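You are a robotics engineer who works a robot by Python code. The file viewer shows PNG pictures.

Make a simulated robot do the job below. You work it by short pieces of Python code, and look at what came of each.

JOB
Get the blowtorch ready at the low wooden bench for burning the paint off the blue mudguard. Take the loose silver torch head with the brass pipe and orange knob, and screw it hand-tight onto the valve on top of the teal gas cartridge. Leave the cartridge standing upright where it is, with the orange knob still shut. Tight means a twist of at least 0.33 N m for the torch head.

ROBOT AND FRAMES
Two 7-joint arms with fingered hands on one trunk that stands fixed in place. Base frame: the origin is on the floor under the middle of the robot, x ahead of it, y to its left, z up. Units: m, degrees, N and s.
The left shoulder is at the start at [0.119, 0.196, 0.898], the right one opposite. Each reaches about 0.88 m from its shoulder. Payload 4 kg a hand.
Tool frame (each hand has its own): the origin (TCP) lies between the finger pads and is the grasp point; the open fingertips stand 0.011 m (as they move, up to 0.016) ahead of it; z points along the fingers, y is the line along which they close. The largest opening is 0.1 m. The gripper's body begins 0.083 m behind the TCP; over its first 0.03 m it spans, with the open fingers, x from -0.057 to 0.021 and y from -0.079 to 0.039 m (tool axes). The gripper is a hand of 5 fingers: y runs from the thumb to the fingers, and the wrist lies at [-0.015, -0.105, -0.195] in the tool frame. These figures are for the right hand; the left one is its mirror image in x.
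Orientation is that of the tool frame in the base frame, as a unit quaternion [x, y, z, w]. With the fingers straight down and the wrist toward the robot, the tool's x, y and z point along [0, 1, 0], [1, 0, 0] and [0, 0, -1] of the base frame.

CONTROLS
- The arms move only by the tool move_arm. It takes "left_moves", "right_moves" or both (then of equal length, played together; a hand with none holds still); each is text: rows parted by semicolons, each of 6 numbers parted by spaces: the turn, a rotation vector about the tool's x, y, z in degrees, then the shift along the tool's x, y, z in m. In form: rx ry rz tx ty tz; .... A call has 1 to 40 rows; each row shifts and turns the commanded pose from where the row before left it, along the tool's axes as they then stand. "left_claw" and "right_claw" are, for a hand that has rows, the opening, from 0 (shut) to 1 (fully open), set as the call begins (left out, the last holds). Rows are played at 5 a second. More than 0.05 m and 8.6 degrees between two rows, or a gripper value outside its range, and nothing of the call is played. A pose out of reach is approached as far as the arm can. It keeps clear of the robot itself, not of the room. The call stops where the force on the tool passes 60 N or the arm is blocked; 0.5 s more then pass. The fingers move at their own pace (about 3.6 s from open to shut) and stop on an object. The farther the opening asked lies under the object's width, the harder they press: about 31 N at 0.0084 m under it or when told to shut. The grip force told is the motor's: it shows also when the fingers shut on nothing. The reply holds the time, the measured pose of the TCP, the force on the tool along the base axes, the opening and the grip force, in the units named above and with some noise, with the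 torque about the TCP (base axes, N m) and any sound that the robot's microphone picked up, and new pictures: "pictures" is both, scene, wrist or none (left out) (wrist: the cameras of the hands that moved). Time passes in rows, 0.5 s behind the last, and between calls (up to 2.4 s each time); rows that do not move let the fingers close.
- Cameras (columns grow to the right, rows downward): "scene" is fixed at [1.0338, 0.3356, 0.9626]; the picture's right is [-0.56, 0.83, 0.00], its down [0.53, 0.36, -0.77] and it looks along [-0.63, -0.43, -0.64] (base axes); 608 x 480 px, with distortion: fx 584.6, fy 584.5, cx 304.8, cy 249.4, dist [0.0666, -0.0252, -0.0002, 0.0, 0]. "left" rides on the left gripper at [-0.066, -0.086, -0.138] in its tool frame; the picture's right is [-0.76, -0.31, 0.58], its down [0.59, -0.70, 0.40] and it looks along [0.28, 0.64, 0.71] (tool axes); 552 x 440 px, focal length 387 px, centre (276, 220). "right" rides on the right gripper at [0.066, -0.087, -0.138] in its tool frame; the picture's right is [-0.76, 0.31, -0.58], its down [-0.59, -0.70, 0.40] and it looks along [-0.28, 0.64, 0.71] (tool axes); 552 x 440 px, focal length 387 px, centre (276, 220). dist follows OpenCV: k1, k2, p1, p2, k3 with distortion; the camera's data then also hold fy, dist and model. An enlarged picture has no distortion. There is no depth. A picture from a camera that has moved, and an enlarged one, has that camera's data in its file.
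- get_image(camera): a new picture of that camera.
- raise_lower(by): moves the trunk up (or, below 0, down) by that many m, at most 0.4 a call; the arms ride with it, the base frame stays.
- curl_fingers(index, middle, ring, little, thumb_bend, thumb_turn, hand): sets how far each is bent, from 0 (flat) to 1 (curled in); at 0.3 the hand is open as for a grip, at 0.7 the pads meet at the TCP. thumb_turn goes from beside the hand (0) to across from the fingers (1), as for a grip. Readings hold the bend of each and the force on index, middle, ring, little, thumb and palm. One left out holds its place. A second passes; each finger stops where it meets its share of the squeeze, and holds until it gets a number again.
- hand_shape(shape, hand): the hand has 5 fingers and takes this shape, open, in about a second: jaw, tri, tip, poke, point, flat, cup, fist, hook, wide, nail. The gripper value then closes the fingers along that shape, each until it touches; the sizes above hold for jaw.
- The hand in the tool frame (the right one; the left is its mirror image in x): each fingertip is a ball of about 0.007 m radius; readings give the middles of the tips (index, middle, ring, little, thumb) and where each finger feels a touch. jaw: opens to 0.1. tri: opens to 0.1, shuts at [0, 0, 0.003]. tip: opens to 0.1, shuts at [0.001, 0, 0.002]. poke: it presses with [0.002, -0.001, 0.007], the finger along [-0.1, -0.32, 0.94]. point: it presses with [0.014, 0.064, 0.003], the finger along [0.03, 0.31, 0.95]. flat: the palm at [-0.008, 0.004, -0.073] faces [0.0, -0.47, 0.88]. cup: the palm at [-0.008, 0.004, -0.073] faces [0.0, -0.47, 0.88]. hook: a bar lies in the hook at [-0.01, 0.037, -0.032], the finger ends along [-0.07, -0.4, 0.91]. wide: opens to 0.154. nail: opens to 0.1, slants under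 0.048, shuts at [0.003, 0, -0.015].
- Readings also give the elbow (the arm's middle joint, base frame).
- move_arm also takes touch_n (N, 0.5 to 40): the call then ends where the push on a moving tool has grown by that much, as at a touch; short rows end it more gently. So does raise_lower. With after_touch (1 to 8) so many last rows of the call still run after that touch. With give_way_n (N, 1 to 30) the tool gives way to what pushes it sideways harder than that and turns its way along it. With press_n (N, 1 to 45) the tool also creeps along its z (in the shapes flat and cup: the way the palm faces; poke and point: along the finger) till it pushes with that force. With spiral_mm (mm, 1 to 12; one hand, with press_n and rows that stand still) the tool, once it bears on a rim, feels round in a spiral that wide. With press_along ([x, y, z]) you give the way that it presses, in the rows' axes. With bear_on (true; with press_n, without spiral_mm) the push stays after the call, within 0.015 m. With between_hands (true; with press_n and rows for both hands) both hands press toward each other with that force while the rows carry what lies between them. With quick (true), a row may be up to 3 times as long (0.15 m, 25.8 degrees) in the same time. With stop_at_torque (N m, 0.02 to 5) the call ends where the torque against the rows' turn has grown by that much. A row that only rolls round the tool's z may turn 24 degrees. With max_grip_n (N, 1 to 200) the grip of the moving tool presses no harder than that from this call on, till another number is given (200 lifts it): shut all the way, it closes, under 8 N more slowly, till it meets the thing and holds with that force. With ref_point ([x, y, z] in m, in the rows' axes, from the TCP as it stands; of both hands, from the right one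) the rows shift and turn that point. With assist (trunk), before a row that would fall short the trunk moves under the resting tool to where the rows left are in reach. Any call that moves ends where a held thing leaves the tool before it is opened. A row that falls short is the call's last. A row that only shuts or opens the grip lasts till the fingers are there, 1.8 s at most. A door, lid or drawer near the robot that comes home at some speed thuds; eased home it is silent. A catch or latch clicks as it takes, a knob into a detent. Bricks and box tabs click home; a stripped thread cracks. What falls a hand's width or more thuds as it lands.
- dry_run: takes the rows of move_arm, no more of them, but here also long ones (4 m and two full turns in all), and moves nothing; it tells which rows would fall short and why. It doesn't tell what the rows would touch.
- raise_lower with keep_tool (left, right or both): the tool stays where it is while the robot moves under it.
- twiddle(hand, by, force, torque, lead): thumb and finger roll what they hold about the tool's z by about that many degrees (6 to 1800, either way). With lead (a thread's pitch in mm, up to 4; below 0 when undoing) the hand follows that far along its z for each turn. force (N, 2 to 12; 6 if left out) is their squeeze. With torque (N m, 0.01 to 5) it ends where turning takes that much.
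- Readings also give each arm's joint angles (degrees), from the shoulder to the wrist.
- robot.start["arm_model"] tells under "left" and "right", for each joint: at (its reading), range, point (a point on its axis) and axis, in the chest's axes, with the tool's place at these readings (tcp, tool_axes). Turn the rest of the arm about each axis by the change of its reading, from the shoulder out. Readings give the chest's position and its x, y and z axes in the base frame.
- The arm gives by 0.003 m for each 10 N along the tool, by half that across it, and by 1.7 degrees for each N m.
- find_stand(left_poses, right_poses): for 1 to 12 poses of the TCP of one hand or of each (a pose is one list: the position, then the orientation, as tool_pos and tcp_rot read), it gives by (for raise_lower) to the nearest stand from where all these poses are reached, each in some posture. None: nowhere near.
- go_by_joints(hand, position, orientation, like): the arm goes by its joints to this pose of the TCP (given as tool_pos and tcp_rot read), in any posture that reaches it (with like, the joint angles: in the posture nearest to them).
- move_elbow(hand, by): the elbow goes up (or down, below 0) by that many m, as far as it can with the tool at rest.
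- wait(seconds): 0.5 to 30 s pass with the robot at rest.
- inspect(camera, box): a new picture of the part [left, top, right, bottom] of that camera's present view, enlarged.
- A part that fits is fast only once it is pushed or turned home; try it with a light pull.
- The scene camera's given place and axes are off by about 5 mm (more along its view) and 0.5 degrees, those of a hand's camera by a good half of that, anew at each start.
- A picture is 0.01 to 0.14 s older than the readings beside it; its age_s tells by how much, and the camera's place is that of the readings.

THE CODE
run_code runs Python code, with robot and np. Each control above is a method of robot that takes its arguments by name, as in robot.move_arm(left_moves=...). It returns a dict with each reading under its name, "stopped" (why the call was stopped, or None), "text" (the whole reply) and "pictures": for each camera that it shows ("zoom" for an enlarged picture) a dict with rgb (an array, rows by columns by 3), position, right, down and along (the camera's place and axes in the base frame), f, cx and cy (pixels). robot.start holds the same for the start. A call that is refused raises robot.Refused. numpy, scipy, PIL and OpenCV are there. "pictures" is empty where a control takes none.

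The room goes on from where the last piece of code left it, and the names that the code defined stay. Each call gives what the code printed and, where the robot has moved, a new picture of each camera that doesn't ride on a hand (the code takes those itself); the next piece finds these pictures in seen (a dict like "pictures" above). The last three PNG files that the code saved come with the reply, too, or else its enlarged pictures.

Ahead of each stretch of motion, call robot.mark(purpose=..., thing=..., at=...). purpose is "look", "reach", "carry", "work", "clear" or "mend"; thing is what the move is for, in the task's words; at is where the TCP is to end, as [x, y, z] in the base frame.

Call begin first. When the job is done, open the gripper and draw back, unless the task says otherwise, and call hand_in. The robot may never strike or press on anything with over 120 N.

Request:
begin()

```text
The code runs in /workdir/runs/start0.
time: 0.0
left_tool_pos: [0.5248, 0.2832, 0.6145]
left_tcp_rot: [0.707, 0.707, 0.0, 0.0]
left_force: [0.6, -0.3, -0.1]
left_torque: [-0.05, 0.01, -0.03]
left_opening: 0.0999
left_grip_force: 0.0
left_shape: jaw
left_bend: [0.3, 0.3, 0.3, 0.3, 0.3, 0.98]
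left_finger forces: [0.0, 0.0, 0.0, 0.0, 0.1, 0.0]
left_fingertips: [[-0.0063, 0.055, 0.0], [0.0112, 0.0566, 0.004], [0.0278, 0.0579, 0.0], [0.0422, 0.0529, -0.0212], [0.0007, -0.0579, 0.0029]]
left_joint angles: [26.0, 36.0, 2.1, 131.3, 31.8, -95.3, 21.6]
left_elbow: [0.1806, 0.3983, 0.6281]
right_tool_pos: [0.6207, -0.1769, 0.6578]
right_tcp_rot: [0.706, 0.708, 0.0, 0.0]
right_force: [0.1, 0.1, 0.5]
right_torque: [0.0, 0.02, -0.01]
right_opening: 0.1
right_grip_force: 0.0
right_shape: jaw
right_bend: [0.3, 0.3, 0.3, 0.3, 0.3, 0.98]
right_finger forces: [0.0, 0.0, 0.0, 0.0, 0.0, 0.1]
right_fingertips: [[0.0057, 0.0544, 0.0004], [-0.0106, 0.0576, 0.0039], [-0.0277, 0.0578, -0.0004], [-0.0429, 0.0534, -0.0213], [0.0003, -0.0581, 0.0028]]
right_joint angles: [60.3, 38.0, -34.2, 116.8, 33.3, -95.5, 42.5]
right_elbow: [0.3208, -0.3945, 0.7042]
trunk travel left (down, up): [-0.101, 0.646]
chest position: [0.0998, -0.0007, 0.9035]
chest axes: [[0.9427, 0.0004, -0.3337], [-0.0004, 1.0, 0.0], [0.3337, 0.0002, 0.9427]]
at 0 s; pictures: scene
```

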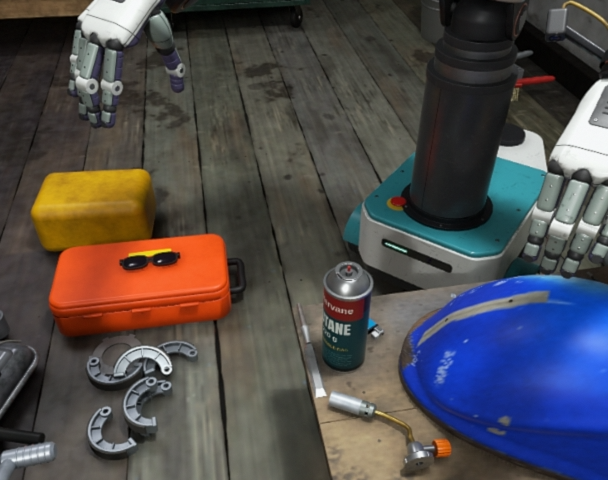

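```python
from PIL import Image
import os
print(robot.start.keys())
print(robot.start.get("arm_model"))
def save(p,name,scale=1):
    im=Image.fromarray(np.asarray(p['rgb']).astype(np.uint8))
    if scale!=1: im=im.resize((int(im.width*scale),int(im.height*scale)),Image.LANCZOS)
    im.save(name)
r=robot.inspect(camera='scene',box=[310,370,460,480]); z1=r['pictures']['zoom']; save(z1,'z1.png')
r=robot.inspect(camera='scene',box=[280,250,430,380]); z2=r['pictures']['zoom']; save(z2,'z2.png')
print({k:v for k,v in z1.items() if k!='rgb'}, z1['rgb'].shape)
print({k:v for k,v in z2.items() if k!='rgb'}, z2['rgb'].shape)
r=robot.get_image(camera='left'); L=r['pictures']['left']
r=robot.get_image(camera='right'); R=r['pictures']['right']
Image.fromarray(np.hstack([L['rgb'],R['rgb']])).save('w.png')
```

```text
dict_keys(['stopped', 'text', 'time', 'left_tool_pos', 'left_tcp_rot', 'left_force', 'left_torque', 'left_opening', 'left_grip_force', 'left_shape', 'left_bend', 'left_finger forces', 'left_fingertips', 'left_joint angles', 'left_elbow', 'right_tool_pos', 'right_tcp_rot', 'right_force', 'right_torque', 'right_opening', 'right_grip_force', 'right_shape', 'right_bend', 'right_finger forces', 'right_fingertips', 'right_joint angles', 'right_elbow', 'trunk travel left (down, up)', 'chest position', 'chest axes', 'pictures', 'arm_model'])
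{'left': {'at': [25.99, 36.04, 2.07, 131.28, 31.81, -95.32, 21.6], 'range': [[-66.0, 170.0], [-23.0, 147.0], [-147.0, 147.0], [2.0, 144.0], [-164.0, 164.0], [-115.0, 115.0], [-172.0, 172.0]], 'point': [[0.0195, 0.1252, 0.0002], [0.0195, 0.1962, 0.0002], [0.056, 0.2567, -0.0746], [0.1682, 0.399, -0.2353], [0.2382, 0.3759, -0.1593], [0.3316, 0.297, 0.0181], [0.3775, 0.297, -0.0123]], 'axis': [[0.0, -1.0, 0.0], [0.8987, 0.0, 0.4386], [-0.3547, -0.5884, 0.7267], [0.2903, -0.8081, -0.5126], [-0.4339, 0.3662, -0.8232], [-0.2028, -0.9299, -0.3068], [-0.8338, -0.0003, 0.5521]], 'slides': [False, False, False, False, False, False, False], 'tcp': [0.4959, 0.282, -0.1306], 'tool_axes': [[-0.0004, 1.0, -0.0001], [0.9427, 0.0004, 0.3337], [0.3337, 0.0, -0.9427]]}, 'right': {'at': [60.34, 38.04, -34.24, 116.8, 33.32, -95.5, 42.53], 'range': [[-66.0, 170.0], [-23.0, 147.0], [-147.0, 147.0], [2.0, 144.0], [-164.0, 164.0], [-115.0, 115.0], [-172.0, 172.0]], 'point': [[0.0195, -0.1252, 0.0002], [0.0195, -0.1962, 0.0002], [0.09, -0.2597, -0.0399], [0.276, -0.3942, -0.1168], [0.3373, -0.3366, -0.0525], [0.4074, -0.1916, 0.0905], [0.4532, -0.1916, 0.0601]], 'axis': [[0.0, -1.0, 0.0], [-0.4944, 0.0, -0.8692], [0.6846, -0.6162, -0.3894], [-0.1647, -0.6511, 0.7409], [0.3252, 0.6733, 0.664], [0.3738, -0.7365, 0.5638], [0.8335, 0.0001, -0.5526]], 'slides': [False, False, False, False, False, False, False], 'tcp': [0.5715, -0.1766, -0.0583], 'tool_axes': [[-0.0005, 1.0, -0.0005], [0.9429, 0.0006, 0.3331], [0.3331, -0.0003, -0.9429]]}}
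{'position': array([1.0338, 0.3356, 0.9626]), 'right': array([-0.5641,  0.8257,  0.    ]), 'down': array([ 0.5286,  0.3612, -0.7682]), 'along': array([-0.6343, -0.4334, -0.6402]), 'f': 2385.5, 'cx': -21.0, 'cy': -470.7, 'age_s': 0.033} (480, 608, 3)
{'position': array([1.0338, 0.3356, 0.9626]), 'right': array([-0.5641,  0.8257,  0.    ]), 'down': array([ 0.5286,  0.3612, -0.7682]), 'along': array([-0.6343, -0.4334, -0.6402]), 'f': 2165.2, 'cx': 118.6, 'cy': -2.3, 'age_s': 0.033} (480, 608, 3)
at 0 s; pictures: z1.png, z2.png, w.png
```

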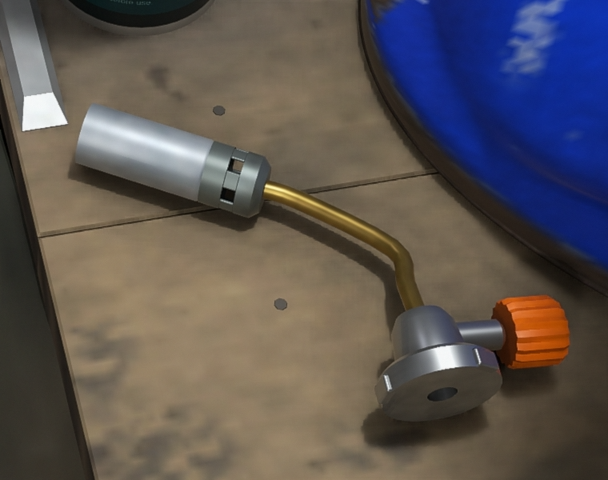

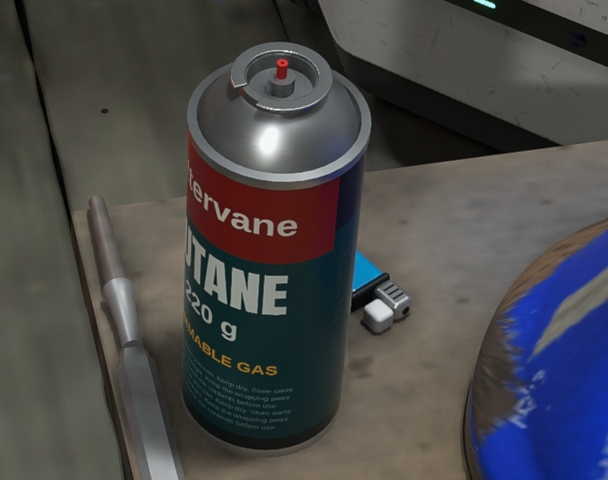

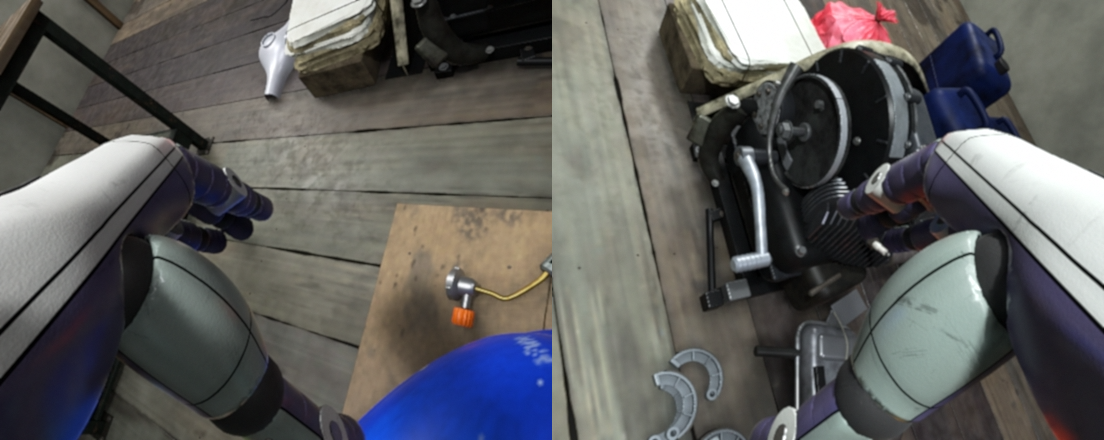

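```python
r=robot.inspect(camera='left',box=[430,240,552,340]); l1=r['pictures']['zoom']; save(l1,'l1.png',2)
r=robot.inspect(camera='scene',box=[385,415,465,480]); z3=r['pictures']['zoom']; save(z3,'z3.png',2)
r=robot.inspect(camera='scene',box=[310,250,390,314]); z4=r['pictures']['zoom']; save(z4,'z4.png',2)
for z in (l1,z3,z4,L,R,robot.start['pictures']['scene']): print({k:v for k,v in z.items() if k!='rgb'}, z['rgb'].shape)
```

```text
{'position': array([0.4376, 0.215 , 0.7535]), 'right': array([-0.3069, -0.7572, -0.5765]), 'down': array([-0.7038,  0.5883, -0.3981]), 'along': array([ 0.6406,  0.2835, -0.7136]), 'f': 1703.4, 'cx': -662.4, 'cy': -88.0, 'age_s': 0.036} (440, 552, 3)
{'position': array([1.0338, 0.3356, 0.9626]), 'right': array([-0.5641,  0.8257,  0.    ]), 'down': array([ 0.5286,  0.3612, -0.7682]), 'along': array([-0.6343, -0.4334, -0.6402]), 'f': 4374.9, 'cx': -586.9, 'cy': -1228.2, 'age_s': 0.033} (480, 608, 3)
{'position': array([1.0338, 0.3356, 0.9626]), 'right': array([-0.5641,  0.8257,  0.    ]), 'down': array([ 0.5286,  0.3612, -0.7682]), 'along': array([-0.6343, -0.4334, -0.6402]), 'f': 4386.2, 'cx': -34.9, 'cy': -4.4, 'age_s': 0.033} (480, 608, 3)
{'position': array([0.4376, 0.215 , 0.7535]), 'right': array([-0.3069, -0.7572, -0.5765]), 'down': array([-0.7038,  0.5883, -0.3981]), 'along': array([ 0.6406,  0.2835, -0.7136]), 'f': 387.1, 'cx': 276.0, 'cy': 220.0, 'age_s': 0.036} (440, 552, 3)
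{'position': array([ 0.5341, -0.1114,  0.7967]), 'right': array([ 0.3067, -0.7566,  0.5774]), 'down': array([-0.7029, -0.5891, -0.3986]), 'along': array([ 0.6417, -0.2837, -0.7126]), 'f': 387.1, 'cx': 276.0, 'cy': 220.0, 'age_s': 0.03} (440, 552, 3)
{'position': array([1.0338, 0.3356, 0.9626]), 'right': array([-0.5641,  0.8257,  0.    ]), 'down': array([ 0.5286,  0.3612, -0.7682]), 'along': array([-0.6343, -0.4334, -0.6402]), 'f': 584.6, 'cx': 304.8, 'cy': 249.4, 'fy': 584.5, 'dist': array([ 0.0666, -0.0252, -0.0002,  0.    ,  0.    ]), 'model': 'radial', 'age_s': 0.033} (480, 608, 3)
at 0 s; pictures: l1.png, z3.png, z4.png
```

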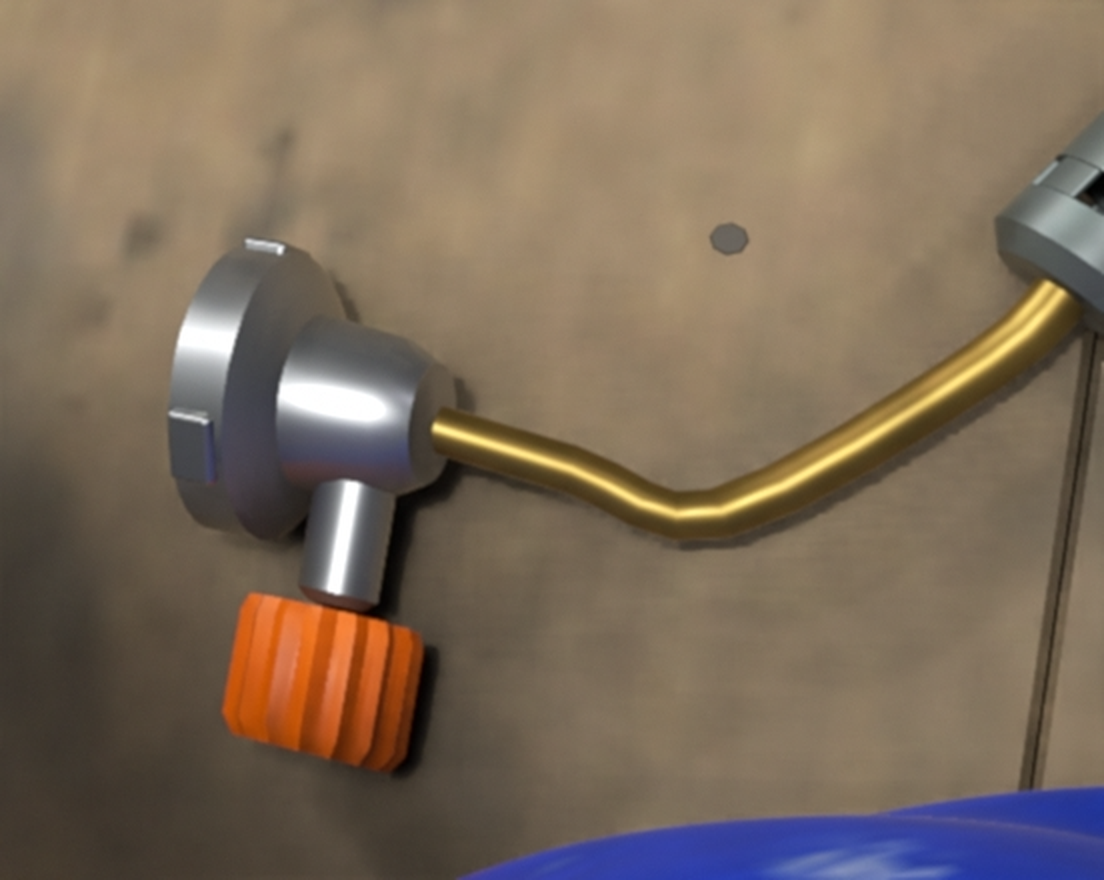

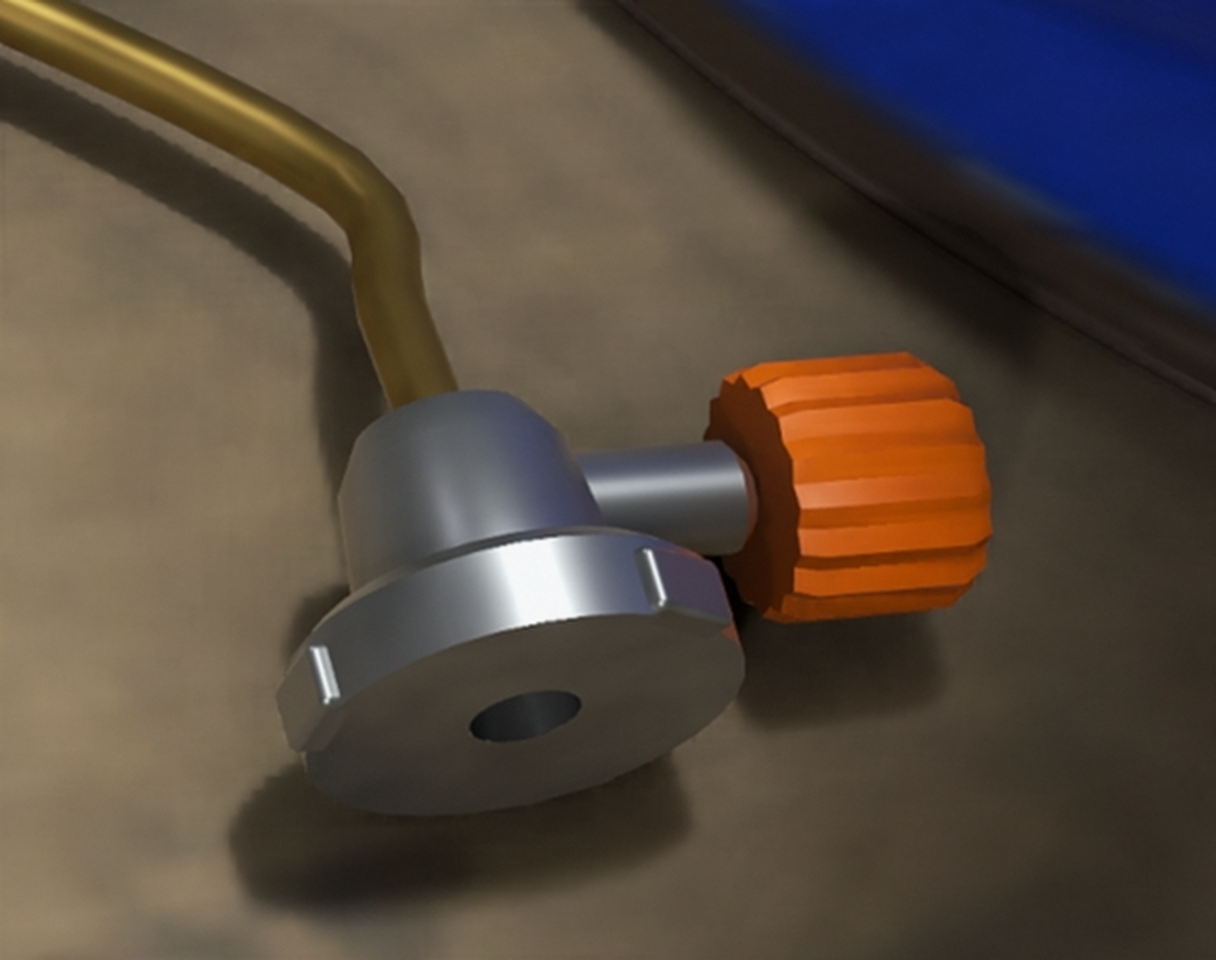

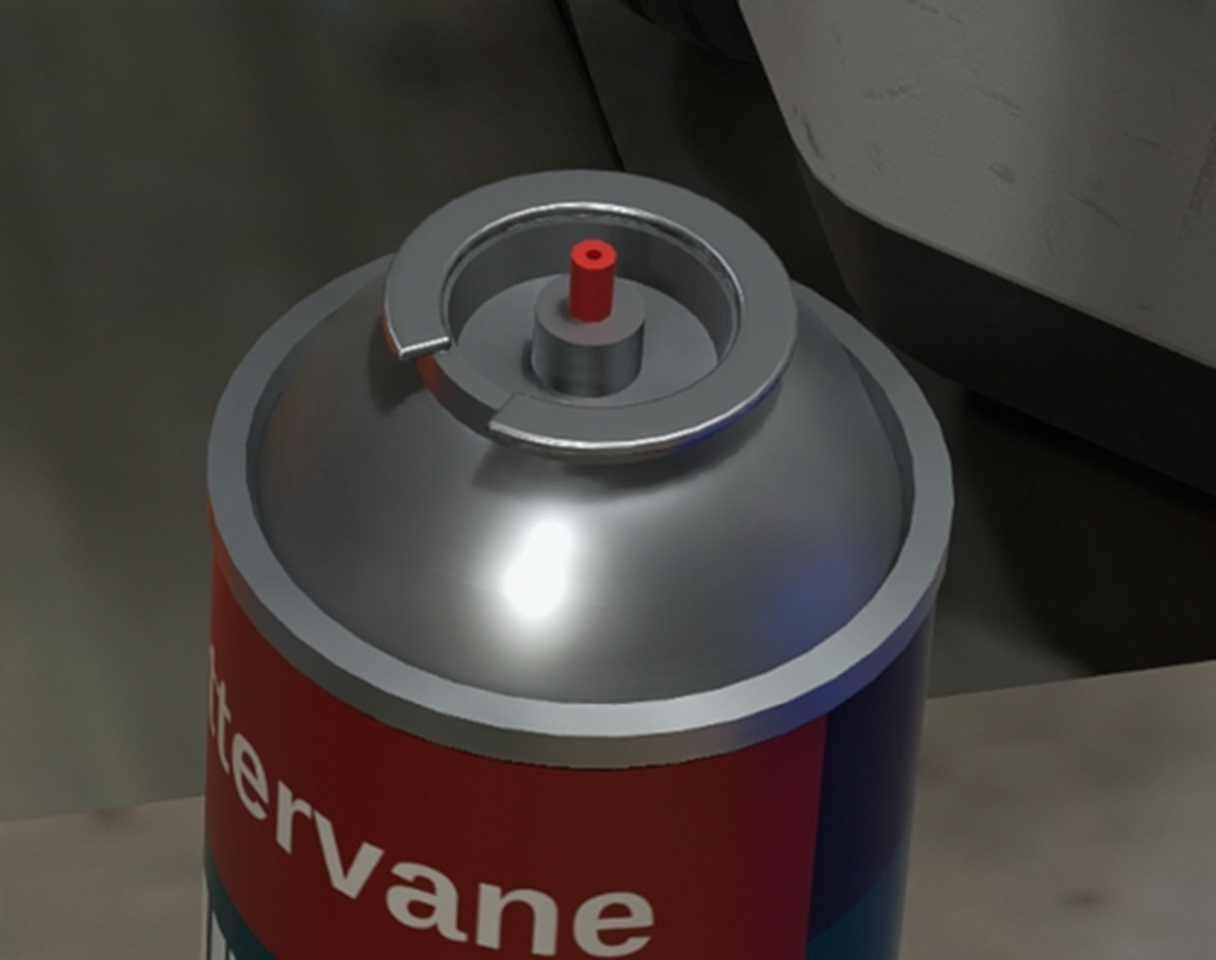

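```python
from scipy.spatial.transform import Rotation as Rot
np.set_printoptions(precision=4,suppress=True,linewidth=160)
def ray(p,u,v,s=1):
    u=(u+.5)/s-.5; v=(v+.5)/s-.5
    x=(u-p['cx'])/p['f']; y=(v-p['cy'])/p['f']
    if 'dist' in p:
        import cv2
        x,y=cv2.undistortPoints(np.array([[[u,v]]],float),np.array([[p['f'],0,p['cx']],[0,p['fy'],p['cy']],[0,0,1]]),np.array(p['dist']))[0,0]
    d=p['along']+x*p['right']+y*p['down']
    return np.array(p['position']),d/np.linalg.norm(d)
def tri(*rs):
    A=np.zeros((3,3));b=np.zeros(3)
    for o,d in rs:
        M=np.eye(3)-np.outer(d,d);A+=M;b+=M@o
    X=np.linalg.solve(A,b)
    return X,[round(float(np.linalg.norm(np.cross(X-o,d))),4) for o,d in rs]
def onz(r,z):
    o,d=r; return o+d*(z-o[2])/d[2]
def proj(p,X,s=1):
    X=np.atleast_2d(X)-p['position']
    z=X@p['along']; x=X@p['right']/z; y=X@p['down']/z
    if 'dist' in p:
        k=p['dist']; r2=x*x+y*y; f=1+k[0]*r2+k[1]*r2*r2; x=x*f;y=y*f
    return np.c_[(x*p['f']+p['cx']+.5)*s-.5,(y*p['f']+p['cy']+.5)*s-.5]
print('nail',tri(ray(z1,280,304),ray(l1,729,238,2)))
print('pipe end',tri(ray(z1,267,190),ray(l1,1060,297,2)))
print('bend',tri(ray(z3,378,205,2),ray(l1,695,514,2)))
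print('knob c',tri(ray(z3,848,487,2),ray(l1,323,682,2)))
print('lug',tri(ray(z3,663,603,2),ray(l1,170,412,2)))
print('lug',tri(ray(z3,648,551,2),ray(l1,209,419,2)))
print('lug2',tri(ray(z3,331,703,2),ray(l1,248,242,2)))
print('lug2',tri(ray(z3,315,650,2),ray(l1,284,245,2)))
```

```text
nail (array([0.606 , 0.1674, 0.2498]), [0.0016, 0.0016])
pipe end (array([0.5759, 0.1444, 0.2602]), [0.0012, 0.0012])
bend (array([0.5744, 0.1944, 0.2628]), [0.0007, 0.0007])
knob c (array([0.5785, 0.2429, 0.2658]), [0.0013, 0.0013])
lug (array([0.6113, 0.2375, 0.2869]), [0.0014, 0.0014])
lug (array([0.6077, 0.2341, 0.2871]), [0.0012, 0.0012])
lug2 (array([0.6294, 0.2165, 0.2763]), [0.0014, 0.0014])
lug2 (array([0.6261, 0.2131, 0.277 ]), [0.0013, 0.0013])
at 0 s; pictures: none, as the robot has not moved
```

```python
r=robot.inspect(camera='scene',box=[305,320,395,390]); z5=r['pictures']['zoom']; save(z5,'z5.png',2)
r=robot.inspect(camera='scene',box=[320,380,420,459]); z6=r['pictures']['zoom']; save(z6,'z6.png',2)
r=robot.inspect(camera='scene',box=[280,220,608,480]); z7=r['pictures']['zoom']; save(z7,'z7.png',2)
```

```text
at 0 s; pictures: z5.png, z6.png, z7.png
```

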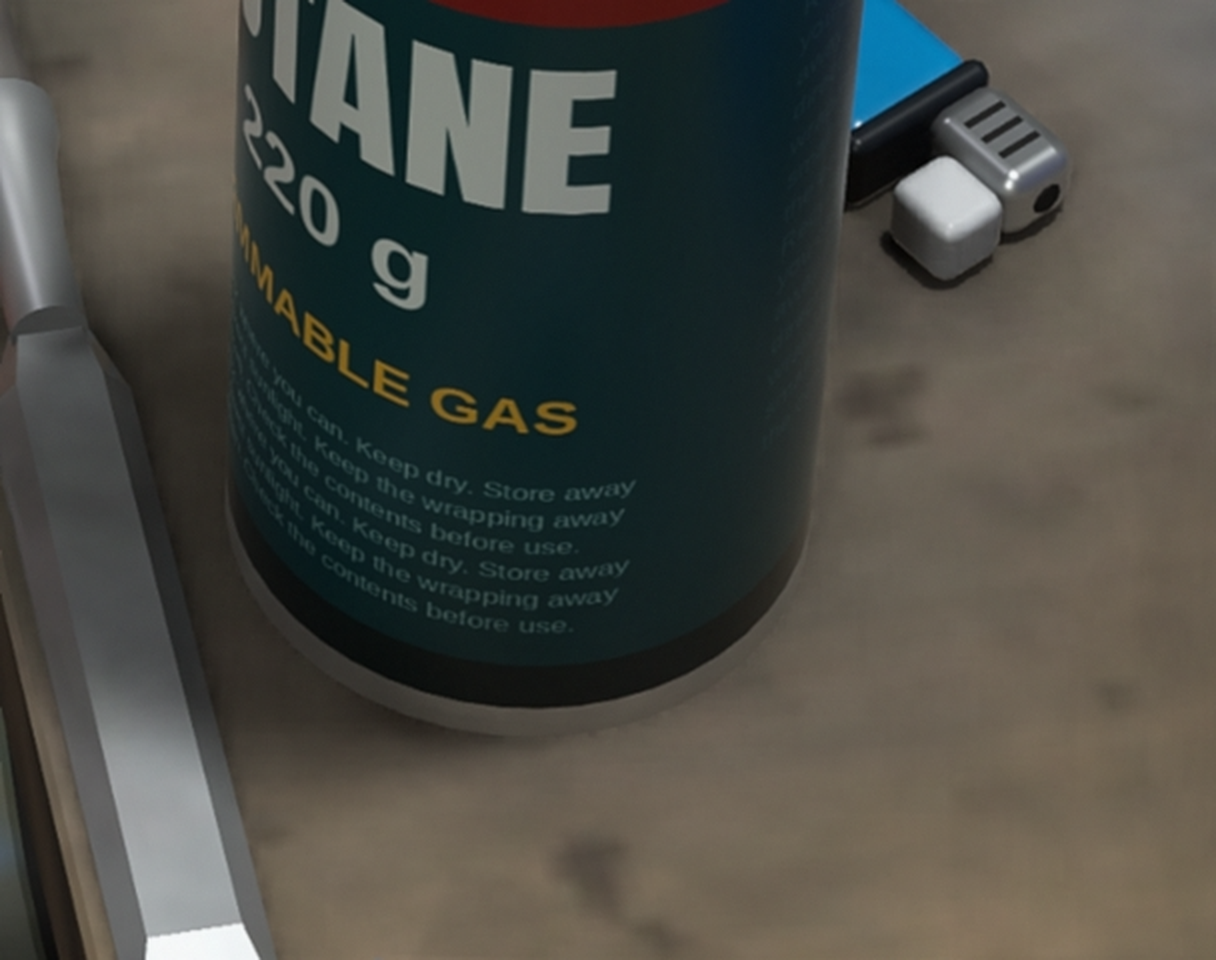

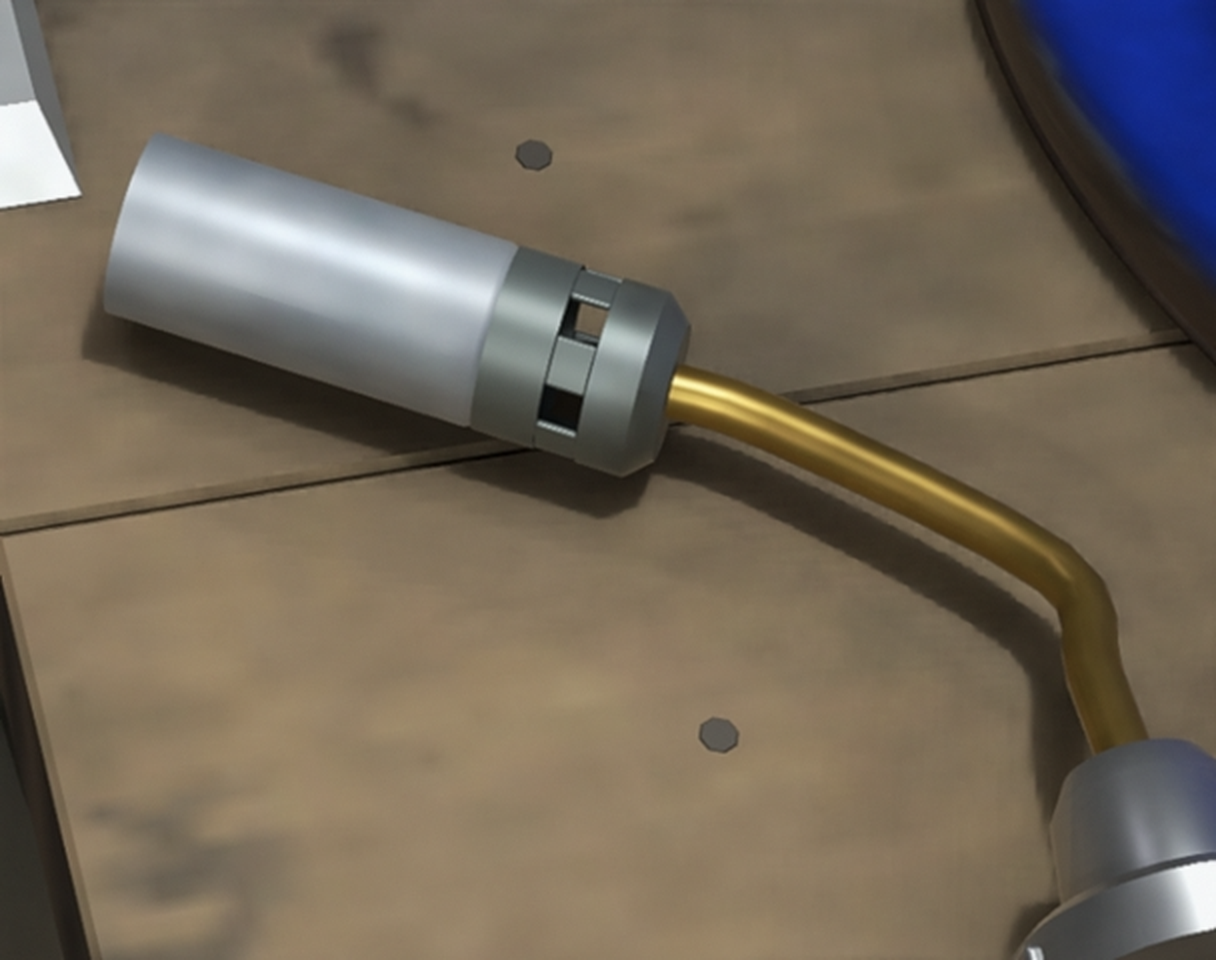

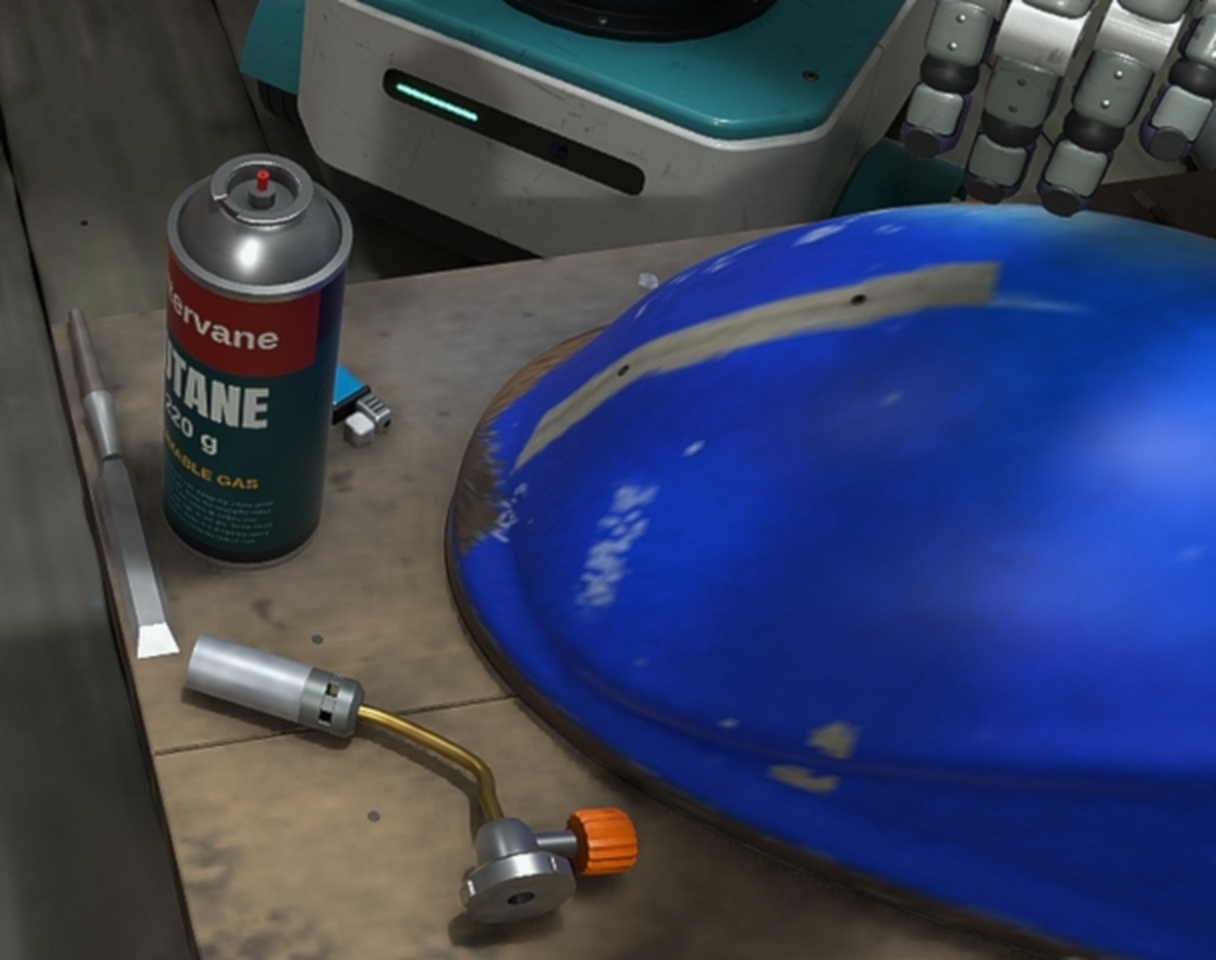

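```python
from scipy.optimize import least_squares
from PIL import ImageDraw
def basis(n):
    n=np.array(n,float);n/=np.linalg.norm(n)
    a=np.cross(n,[0,0,1.]) if abs(n[2])<.9 else np.cross(n,[1.,0,0]); a/=np.linalg.norm(a); return a,np.cross(n,a),n
def circ(c,n,r,N=360):
    a,b,n=basis(n); t=np.linspace(0,2*np.pi,N)
    return np.array(c)+r*(np.outer(np.cos(t),a)+np.outer(np.sin(t),b))
def cres(p,pts,c,n,r,s=2):
    P=proj(p,circ(c,n,r,181),s); out=[]
    A=P[:-1];B=P[1:];D=B-A
    for q in np.array(pts,float):
        t=np.clip(((q-A)*D).sum(1)/(D*D).sum(1),0,1); E=q-(A+t[:,None]*D); d=np.linalg.norm(E,axis=1); i=d.argmin()
        out.append(d[i]*np.sign(D[i,0]*E[i,1]-D[i,1]*E[i,0]))
    return np.array(out)
ZB=0.25
bot=[(240,575),(280,640),(350,695),(430,726),(520,738),(600,731),(690,700),(760,640),(800,575)]
rim=[(208,470),(222,400),(270,330),(340,275),(850,305),(910,375),(945,445),(952,500),(935,580),(870,660),(780,710),(690,732),(600,737),(500,727),(400,693),(310,640),(240,565)]
top=[(386,295),(400,250),(440,210),(500,180),(580,169),(660,180),(730,213),(780,265),(796,315),(780,372),(730,415),(660,440),(600,446),(530,440)]
def f(x):
    cx,cy,r1,h1,r2,h2=x
    return np.r_[cres(z5,bot,[cx,cy,ZB],[0,0,1],r1),cres(z4,rim,[cx,cy,h1],[0,0,1],r1),cres(z4,top,[cx,cy,h2],[0,0,1],r2)]
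s=least_squares(f,[0.5,0.06,0.034,0.39,0.018,0.41]); print(s.x,np.round(s.fun,1))
cx,cy=s.x[:2]
def onaxis(r,c):
    o,d=r; t=((np.array(c)[:2]-o[:2])@d[:2])/(d[:2]@d[:2]); return o+t*d
print('stem top',onaxis(ray(z4,593,254,2),[cx,cy]),'boss top',onaxis(ray(z4,590,309,2),[cx,cy]),'boss base',onaxis(ray(z4,587,360,2),[cx,cy]))
d=(np.array([cx,cy,0.41])-z4['position'])@z4['along']; print('mm/px',d/z4['f']/2*1000)
# flange
fb_s=[(340,703),(400,668),(460,644),(520,628),(590,616),(650,614),(744,665),(730,705),(680,745),(620,777),(540,802),(460,814),(390,813),(330,798)]
fb_l=[(245,247),(215,268),(192,302),(177,345),(171,390),(178,490),(195,522)]
ft_s=[(345,612),(400,580),(460,556),(520,541),(580,533),(630,535)]
ft_l=[(280,256),(255,285),(238,330),(226,380),(223,430),(228,490),(245,528)]
def ax(az,el): return np.array([np.cos(el)*np.cos(az),np.cos(el)*np.sin(az),np.sin(el)])
def f(x):
    c=x[:3]; n=ax(x[3],x[4]); r=x[5]; t=x[6]; off=x[7]
    l=dict(l1); e=np.cross(ray(z3,526,716,2)[1],ray(l1,230,390,2)[1]); e/=np.linalg.norm(e); l['position']=l1['position']+e*off
    return np.r_[cres(z3,fb_s,c,n,r),cres(l,fb_l,c,n,r),cres(z3,ft_s,c+n*t,n,r),cres(l,ft_l,c+n*t,n,r),(proj(z3,c,2)[0]-[526,716])]
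s2=least_squares(f,[0.615,0.225,0.27,np.radians(-135),-0.1,0.02,0.007,0]); print(s2.x,np.degrees(s2.x[3:5]),np.round(s2.fun,1))
```

```text
[0.5085 0.0495 0.0345 0.4087 0.0187 0.4294] [-0.9  3.5  4.5  2.7  0.7 -0.8 -2.1 -8.4 -8.1 -0.6 -1.2 -1.2  2.3  8.6 -0.4 -1.5 -2.   2.2  5.5  5.8  3.6  1.3  0.9 -3.2 -4.5 -3.7 -1.1 -0.4 -0.7  1.7  1.9
  1.7 -0.5 -2.2 -1.2  0.7 -0.2 -0.5  0.1  2.7]
stem top [0.5086 0.0494 0.4357] boss top [0.5086 0.0494 0.4291] boss base [0.5086 0.0495 0.4228]
mm/px 0.09244198798314046
[ 0.6168  0.2283  0.2688 -2.384   0.1149  0.0194  0.007   0.0029] [-136.5917    6.5858] [-3.1 -0.3  0.7  1.9  1.3  0.5  1.6 -1.   0.1 -1.6 -0.8  0.6  1.7 -0.2 -1.5 -3.1 -0.1  0.8 -0.8 -0.1  1.4  3.1  0.9 -1.1 -1.7 -2.3 -0.6  3.3  2.6 -0.2 -0.1
 -1.4 -0.3 -0.3 -0.1  0.3]
at 0 s; pictures: none, as the robot has not moved
```

```python
e=np.cross(ray(z3,526,716,2)[1],ray(l1,230,390,2)[1]); e/=np.linalg.norm(e)
l1c=dict(l1); l1c['position']=l1['position']+e*0.0028
print(e)
pl=[(437,428),(500,445),(570,465),(620,490),(670,512),(700,515),(740,505),(800,477),(900,422),(1000,358),(1030,332),(1060,297)]
ps=[(1122,748),(1105,705),(1092,660),(1090,625),(1080,595),(1055,565),(1000,530),(900,475),(800,428),(740,405),(675,392)]
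from scipy.interpolate import interp1d
ps=np.array([(1135,785)]+ps,float); tt=np.r_[0,np.cumsum(np.linalg.norm(np.diff(ps,axis=0),axis=1))]
PS=interp1d(tt,ps,axis=0)(np.linspace(0,tt[-1],600))
c0=s2.x[:3]; n0=ax(*s2.x[3:5])
for q in pl:
    o,d=ray(l1c,*q,2); ds=[]
    for p in PS:
        o2,d2=ray(z6,*p,2); m=np.cross(d,d2); ds.append((o2-o)@m/np.linalg.norm(m))
    ds=np.array(ds); idx=np.where(np.diff(np.sign(ds))!=0)[0]
    if len(idx)==0: idx=[np.abs(ds).argmin()]
    for i in idx:
        X=tri((o,d),ray(z6,*PS[i],2))[0]; v=X-c0
        print(q,PS[i].round(),X,'h',round(v@n0,4),'rad',v-(v@n0)*n0,round(ds[i],4))
print('knob stem end',tri(ray(z3,735,497,2),ray(l1c,340,590,2)))
print('knob c',tri(ray(z3,848,487,2),ray(l1c,323,682,2)))
for z in (0.26,0.262,0.265): print('burner tip',onz(ray(z6,135,224,2),z),onz(ray(z6,672,390,2),z))
print('burner dia',np.hypot(520-470,245-425)/2/z6['f']*((np.array([0.58,0.12,0.261])-z6['position'])@z6['along']))
dl=(c0-l1['position'])@l1['along']; print('l1 mm/px',dl/l1['f']/2*1000)
# bench, mudguard outline
for nm,q in [('corner',(50,325)),('edge',(200,955)),('back',(760,228)),('chisel top',(78,315)),('chisel tip',(158,655)),('lighter',(370,425)),('mg',(447,540)),('mg',(465,620)),('mg',(520,700)),('mg',(620,775)),('mg',(760,850)),('mg',(900,905)),('mg',(1050,955)),('mg',(470,440)),('mg',(530,365)),('mg',(600,328))]:
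    print(nm,onz(ray(z7,*q,2),ZB))
for q in [(397,205),(551,210),(343,412)]: print(onz(ray(L,*q),ZB))
```

```text
[ 0.1912 -0.9809  0.0368]
(437, 428) [1134.  782.] [0.5978 0.2106 0.27  ] h 0.0259 rad [-0.0003 -0.     -0.0018] 0.0
(500, 445) [1115.  729.] [0.5923 0.2057 0.2687] h 0.0331 rad [-0.0006 -0.     -0.0039] 0.0001
(570, 465) [1095.  671.] [0.5862 0.2005 0.2674] h 0.0409 rad [-0.0011  0.0001 -0.0061] 0.0001
(620, 490) [1090.  633.] [0.581  0.1976 0.2656] h 0.0465 rad [-0.0023  0.001  -0.0085] 0.0
(670, 512) [1082.  601.] [0.5763 0.1945 0.2632] h 0.0516 rad [-0.0032  0.0014 -0.0115] 0.0001
(700, 515) [1068.  581.] [0.5744 0.1919 0.2626] h 0.0547 rad [-0.0029  0.0009 -0.0125] 0.0
(740, 505) [1038.  554.] [0.5731 0.1875 0.2624] h 0.0587 rad [-0.0013 -0.0008 -0.0131] 0.0001
(800, 477) [979. 518.] [0.5726 0.1798 0.2622] h 0.0643 rad [ 0.0022 -0.0047 -0.014 ] 0.0
(900, 422) [875. 463.] [0.5725 0.1666 0.2618] h 0.0733 rad [ 0.0086 -0.0117 -0.0155] 0.0
(1000, 358) [764. 414.] [0.5734 0.1529 0.261 ] h 0.0819 rad [ 0.0157 -0.0195 -0.0172] 0.0
(1030, 332) [726. 402.] [0.5743 0.1483 0.2608] h 0.0844 rad [ 0.0184 -0.0224 -0.0176] 0.0001
(1060, 297) [676. 392.] [0.5762 0.1429 0.2606] h 0.0867 rad [ 0.0219 -0.0262 -0.0182] 0.0
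knob stem end (array([0.5869, 0.2334, 0.268 ]), [0.0007, 0.0007])
knob c (array([0.5788, 0.2416, 0.2658]), [0.0001, 0.0001])
burner tip [0.5913 0.0788 0.26  ] [0.5758 0.1422 0.26  ]
burner tip [0.5926 0.0796 0.262 ] [0.5771 0.1428 0.262 ]
burner tip [0.5945 0.0807 0.265 ] [0.579  0.1436 0.265 ]
burner dia 0.021708363942887964
l1 mm/px 0.13632528939862162
corner [ 0.4673 -0.0785  0.25  ]
edge [0.6882 0.1422 0.25  ]
back [0.222  0.1653 0.25  ]
chisel top [ 0.4548 -0.0716  0.25  ]
chisel tip [0.5912 0.0613 0.25  ]
lighter [0.4383 0.0718 0.25  ]
mg [0.476  0.1288 0.25  ]
mg [0.508  0.1533 0.25  ]
mg [0.5299 0.1881 0.25  ]
mg [0.5388 0.2336 0.25  ]
mg [0.5391 0.2884 0.25  ]
mg [0.5318 0.3375 0.25  ]
mg [0.5209 0.387  0.25  ]
mg [0.4215 0.1117 0.25  ]
mg [0.3664 0.1136 0.25  ]
mg [0.3273 0.1299 0.25  ]
[0.7654 0.2288 0.25  ]
[0.637 0.093 0.25 ]
[0.5563 0.4363 0.25  ]
at 0 s; pictures: none, as the robot has not moved
```

```python
AM=robot.start['arm_model']
ST=dict(robot.start)
def T(Rm,p):
    M=np.eye(4);M[:3,:3]=Rm;M[:3,3]=p;return M
def chest(st): return T(np.array(st['chest axes']).T,st['chest position'])
def pose(st,h): return T(Rot.from_quat(st[h+'_tcp_rot']).as_matrix(),st[h+'_tool_pos'])
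def rodr(a,t):
    K=np.array([[0,-a[2],a[1]],[a[2],0,-a[0]],[-a[1],a[0],0]]);return np.eye(3)+np.sin(t)*K+(1-np.cos(t))*K@K
def fk(h,q,C=None,full=False):
    m=AM[h]; M=chest(ST) if C is None else C.copy(); P=[];A=[]
    for i in range(7):
        a=np.array(m['axis'][i]);a=a/np.linalg.norm(a);p=np.array(m['point'][i])
        P.append(M[:3,:3]@p+M[:3,3]);A.append(M[:3,:3]@a)
        Rm=rodr(a,np.radians(q[i]-m['at'][i])); M=M@T(Rm,p-Rm@p)
    M=M@T(Rot.from_matrix(np.array(m['tool_axes']).T).as_matrix(),m['tcp'])
    return (M,np.array(P),np.array(A)) if full else M
def ik(h,G,q0,C=None,it=60,center=0.05):
    rg=np.array(AM[h]['range']);q=np.array(q0,float);mid=rg.mean(1);hw=(rg[:,1]-rg[:,0])/2
    for k in range(it):
        M,P,A=fk(h,q,C,True)
        e=np.r_[G[:3,3]-M[:3,3],0.3*Rot.from_matrix(G[:3,:3]@M[:3,:3].T).as_rotvec()]
        J=np.vstack([np.cross(A,M[:3,3]-P).T,0.3*A.T])
        Ji=J.T@np.linalg.inv(J@J.T+1e-4*np.eye(6))
        g=-((q-mid)/hw)**5*center*(k<it-8)
        dq=Ji@e+(np.eye(7)-Ji@J)@g
        dq*=min(1,0.3/max(1e-9,np.abs(dq).max()))
        q=np.clip(q+np.degrees(dq),rg[:,0]+2,rg[:,1]-2)
    return q,np.linalg.norm(e)
print(fk('left',ST['left_joint angles']))
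def Rz(d): return Rot.from_euler('z',d,degrees=True).as_matrix()
xh=np.cross([0,0,1.],n0);xh/=np.linalg.norm(xh); H0=T(np.c_[xh,np.cross(n0,xh),n0],c0); print(H0)
b0=np.array([0.5764,0.1425,0.261]);b1=np.array([0.592,0.0792,0.261]);bd=(b1-b0)/np.linalg.norm(b1-b0)
gx=-bd;gz=np.array([0,0,-1.]);G0=T(np.c_[gx,np.cross(gz,gx),gz],b0+bd*0.037+[0,0,0.004]);print(G0)
HT=np.linalg.inv(H0)@G0
V=np.array([0.5085,0.0495,0.4294])
qg,e_=ik('left',G0,ST['left_joint angles']);print('grasp',qg.round(),e_)
rng=np.random.default_rng(0);rg=np.array(AM['left']['range'])
for psi in range(-90,241,30):
    G=T(Rz(psi),V)@HT; sols=[]
    for k in range(14):
        q,e_=ik('left',G,rng.uniform(rg[:,0],rg[:,1]),center=0.3)
        if e_<1e-3:
            mg=np.minimum(q-rg[:,0],rg[:,1]-q).min()
            if not any(np.abs(q-s_[1]).max()<40 for s_ in sols): sols.append((mg,q))
    print(psi,'wrist',(G@[0.015,-0.105,-0.195,1])[:3])
    for mg,q in sorted(sols,key=lambda t:-t[0])[:4]: print('    ',round(mg),q.round(),fk('left',q,None,True)[1][3].round(2))
```

```text
[[-0.001   1.      0.0012  0.5238]
 [ 1.      0.001  -0.0007  0.2813]
 [-0.0007  0.0012 -1.      0.6152]
 [ 0.      0.      0.      1.    ]]
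[[ 0.6872  0.0833 -0.7217  0.6168]
 [-0.7265  0.0788 -0.6827  0.2283]
 [ 0.      0.9934  0.1147  0.2688]
 [ 0.      0.      0.      1.    ]]
[[-0.2393  0.9709  0.      0.5853]
 [ 0.9709  0.2393  0.      0.1066]
 [-0.      0.     -1.      0.265 ]
 [ 0.      0.      0.      1.    ]]
grasp [ 29.   5. -27.  70. -20. -49.  52.] 2.3652271476752876e-16
-90 wrist [0.6766 0.0476 0.6406]
     12 [  83.    8.  -86.   46.  -65.  100. -160.] [0.43 0.22 0.75]
-60 wrist [0.655  0.1319 0.6406]
     33 [  78.   23.  -78.   62.  -62.   81. -139.] [0.4  0.3  0.73]
     24 [ 68.  19. -57.  62. 101. -91.  44.] [0.38 0.28 0.69]
-30 wrist [0.5942 0.1941 0.6406]
     37 [ 50.  25. -35.  81.  86. -78.  68.] [0.3  0.32 0.64]
0 wrist [0.5104 0.2176 0.6406]
     43 [ 32.  25. -20. 101.  65. -66.  93.] [0.22 0.33 0.59]
     43 [ 63.  49. -71. 101.  86. -30. 105.] [0.29 0.44 0.72]
     43 [ 81.  50. -97. 101. -83.  17. -76.] [0.33 0.44 0.78]
     43 [  41.   38.  -38.  101. -106.   51.  -80.] [0.24 0.39 0.64]
30 wrist [0.4261 0.196  0.6406]
     28 [ 15.   9.  -6. 116.  33. -64. 113.] [0.12 0.24 0.56]
     28 [  89.   52. -114.  116.   -6.  -32. -134.] [0.33 0.45 0.81]
     18 [  18.   22.  -16.  116. -146.   56.  -54.] [0.14 0.31 0.57]
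60 wrist [0.3639 0.1352 0.6406]
     19 [  69.   49.  -97.  125.   -8.  -70. -127.] [0.31 0.43 0.73]
     15 [  4.  -8.  -7. 125.  -3. -58. 134.] [0.06 0.15 0.56]
90 wrist [0.3404 0.0514 0.6406]
     21 [  6.   0. -28. 123. 136.  73.   7.] [0.06 0.18 0.56]
     14 [  42.   32.  -69.  123.  -21. -101. -131.] [0.24 0.35 0.62]
     7 [ 103.   18. -137.  123. -157.  100.  111.] [0.45 0.28 0.84]
     3 [ -2. -20. -15. 123. -47. -56. 169.] [0.03 0.07 0.59]
120 wrist [ 0.362  -0.0329  0.6406]
     10 [  9. -13. -32. 112. 113.  92.  29.] [0.09 0.11 0.57]
     10 [ 103.    4. -133.  112. -123.  105.  134.] [0.46 0.2  0.84]
     9 [ 103.    4. -132.  112.   56. -106.  -46.] [0.46 0.2  0.84]
150 wrist [ 0.4228 -0.0951  0.6406]
     10 [ 103.   -3. -129.   95.  -97.  105.  147.] [0.45 0.15 0.84]
     10 [ 102.   -3. -128.   95.   82. -105.  -33.] [0.45 0.15 0.84]
180 wrist [ 0.5066 -0.1186  0.6406]
     11 [ 101.   -7. -127.   75.  -76.  104.  155.] [0.45 0.13 0.83]
210 wrist [ 0.5909 -0.097   0.6406]
     8 [  98.   -7. -125.   56.  -60.  105.  164.] [0.45 0.13 0.81]
240 wrist [ 0.6531 -0.0362  0.6406]
     5 [  87.   -1.  -99.   43.  113. -110.    1.] [0.43 0.16 0.76]
at 0 s; pictures: none, as the robot has not moved
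```

```python
S0=robot.start['pictures']['scene']
print(proj(S0,L['position']),proj(S0,R['position']))
r=robot.inspect(camera='scene',box=[430,0,608,140]); a=r['pictures']['zoom']; save(a,'a.png',2); za=a
r=robot.inspect(camera='scene',box=[340,70,608,285]); a=r['pictures']['zoom']; save(a,'b.png',2); zb=a
r=robot.inspect(camera='scene',box=[40,0,215,138]); a=r['pictures']['zoom']; save(a,'c.png',2); zc=a
for h,z in (('left',zb),('right',zc)):
    P=pose(ST,h); print(proj(z,[(P@np.r_[t,1])[:3] for t in ST[h+'_fingertips']],2))
```

```text
[[554.3857  40.5678]] [[220.897  -37.4569]]
[[ 875.8661  831.1525]
 [ 954.4792  882.1731]
 [1042.2739  902.0623]
 [1158.1319  833.8041]
 [1058.3628  590.0748]]
[[456.1356 848.4028]
 [374.8572 848.8941]
 [295.3366 796.2391]
 [221.9244 639.6581]
 [937.481  599.4724]]
at 0 s; pictures: a.png, b.png, c.png
```

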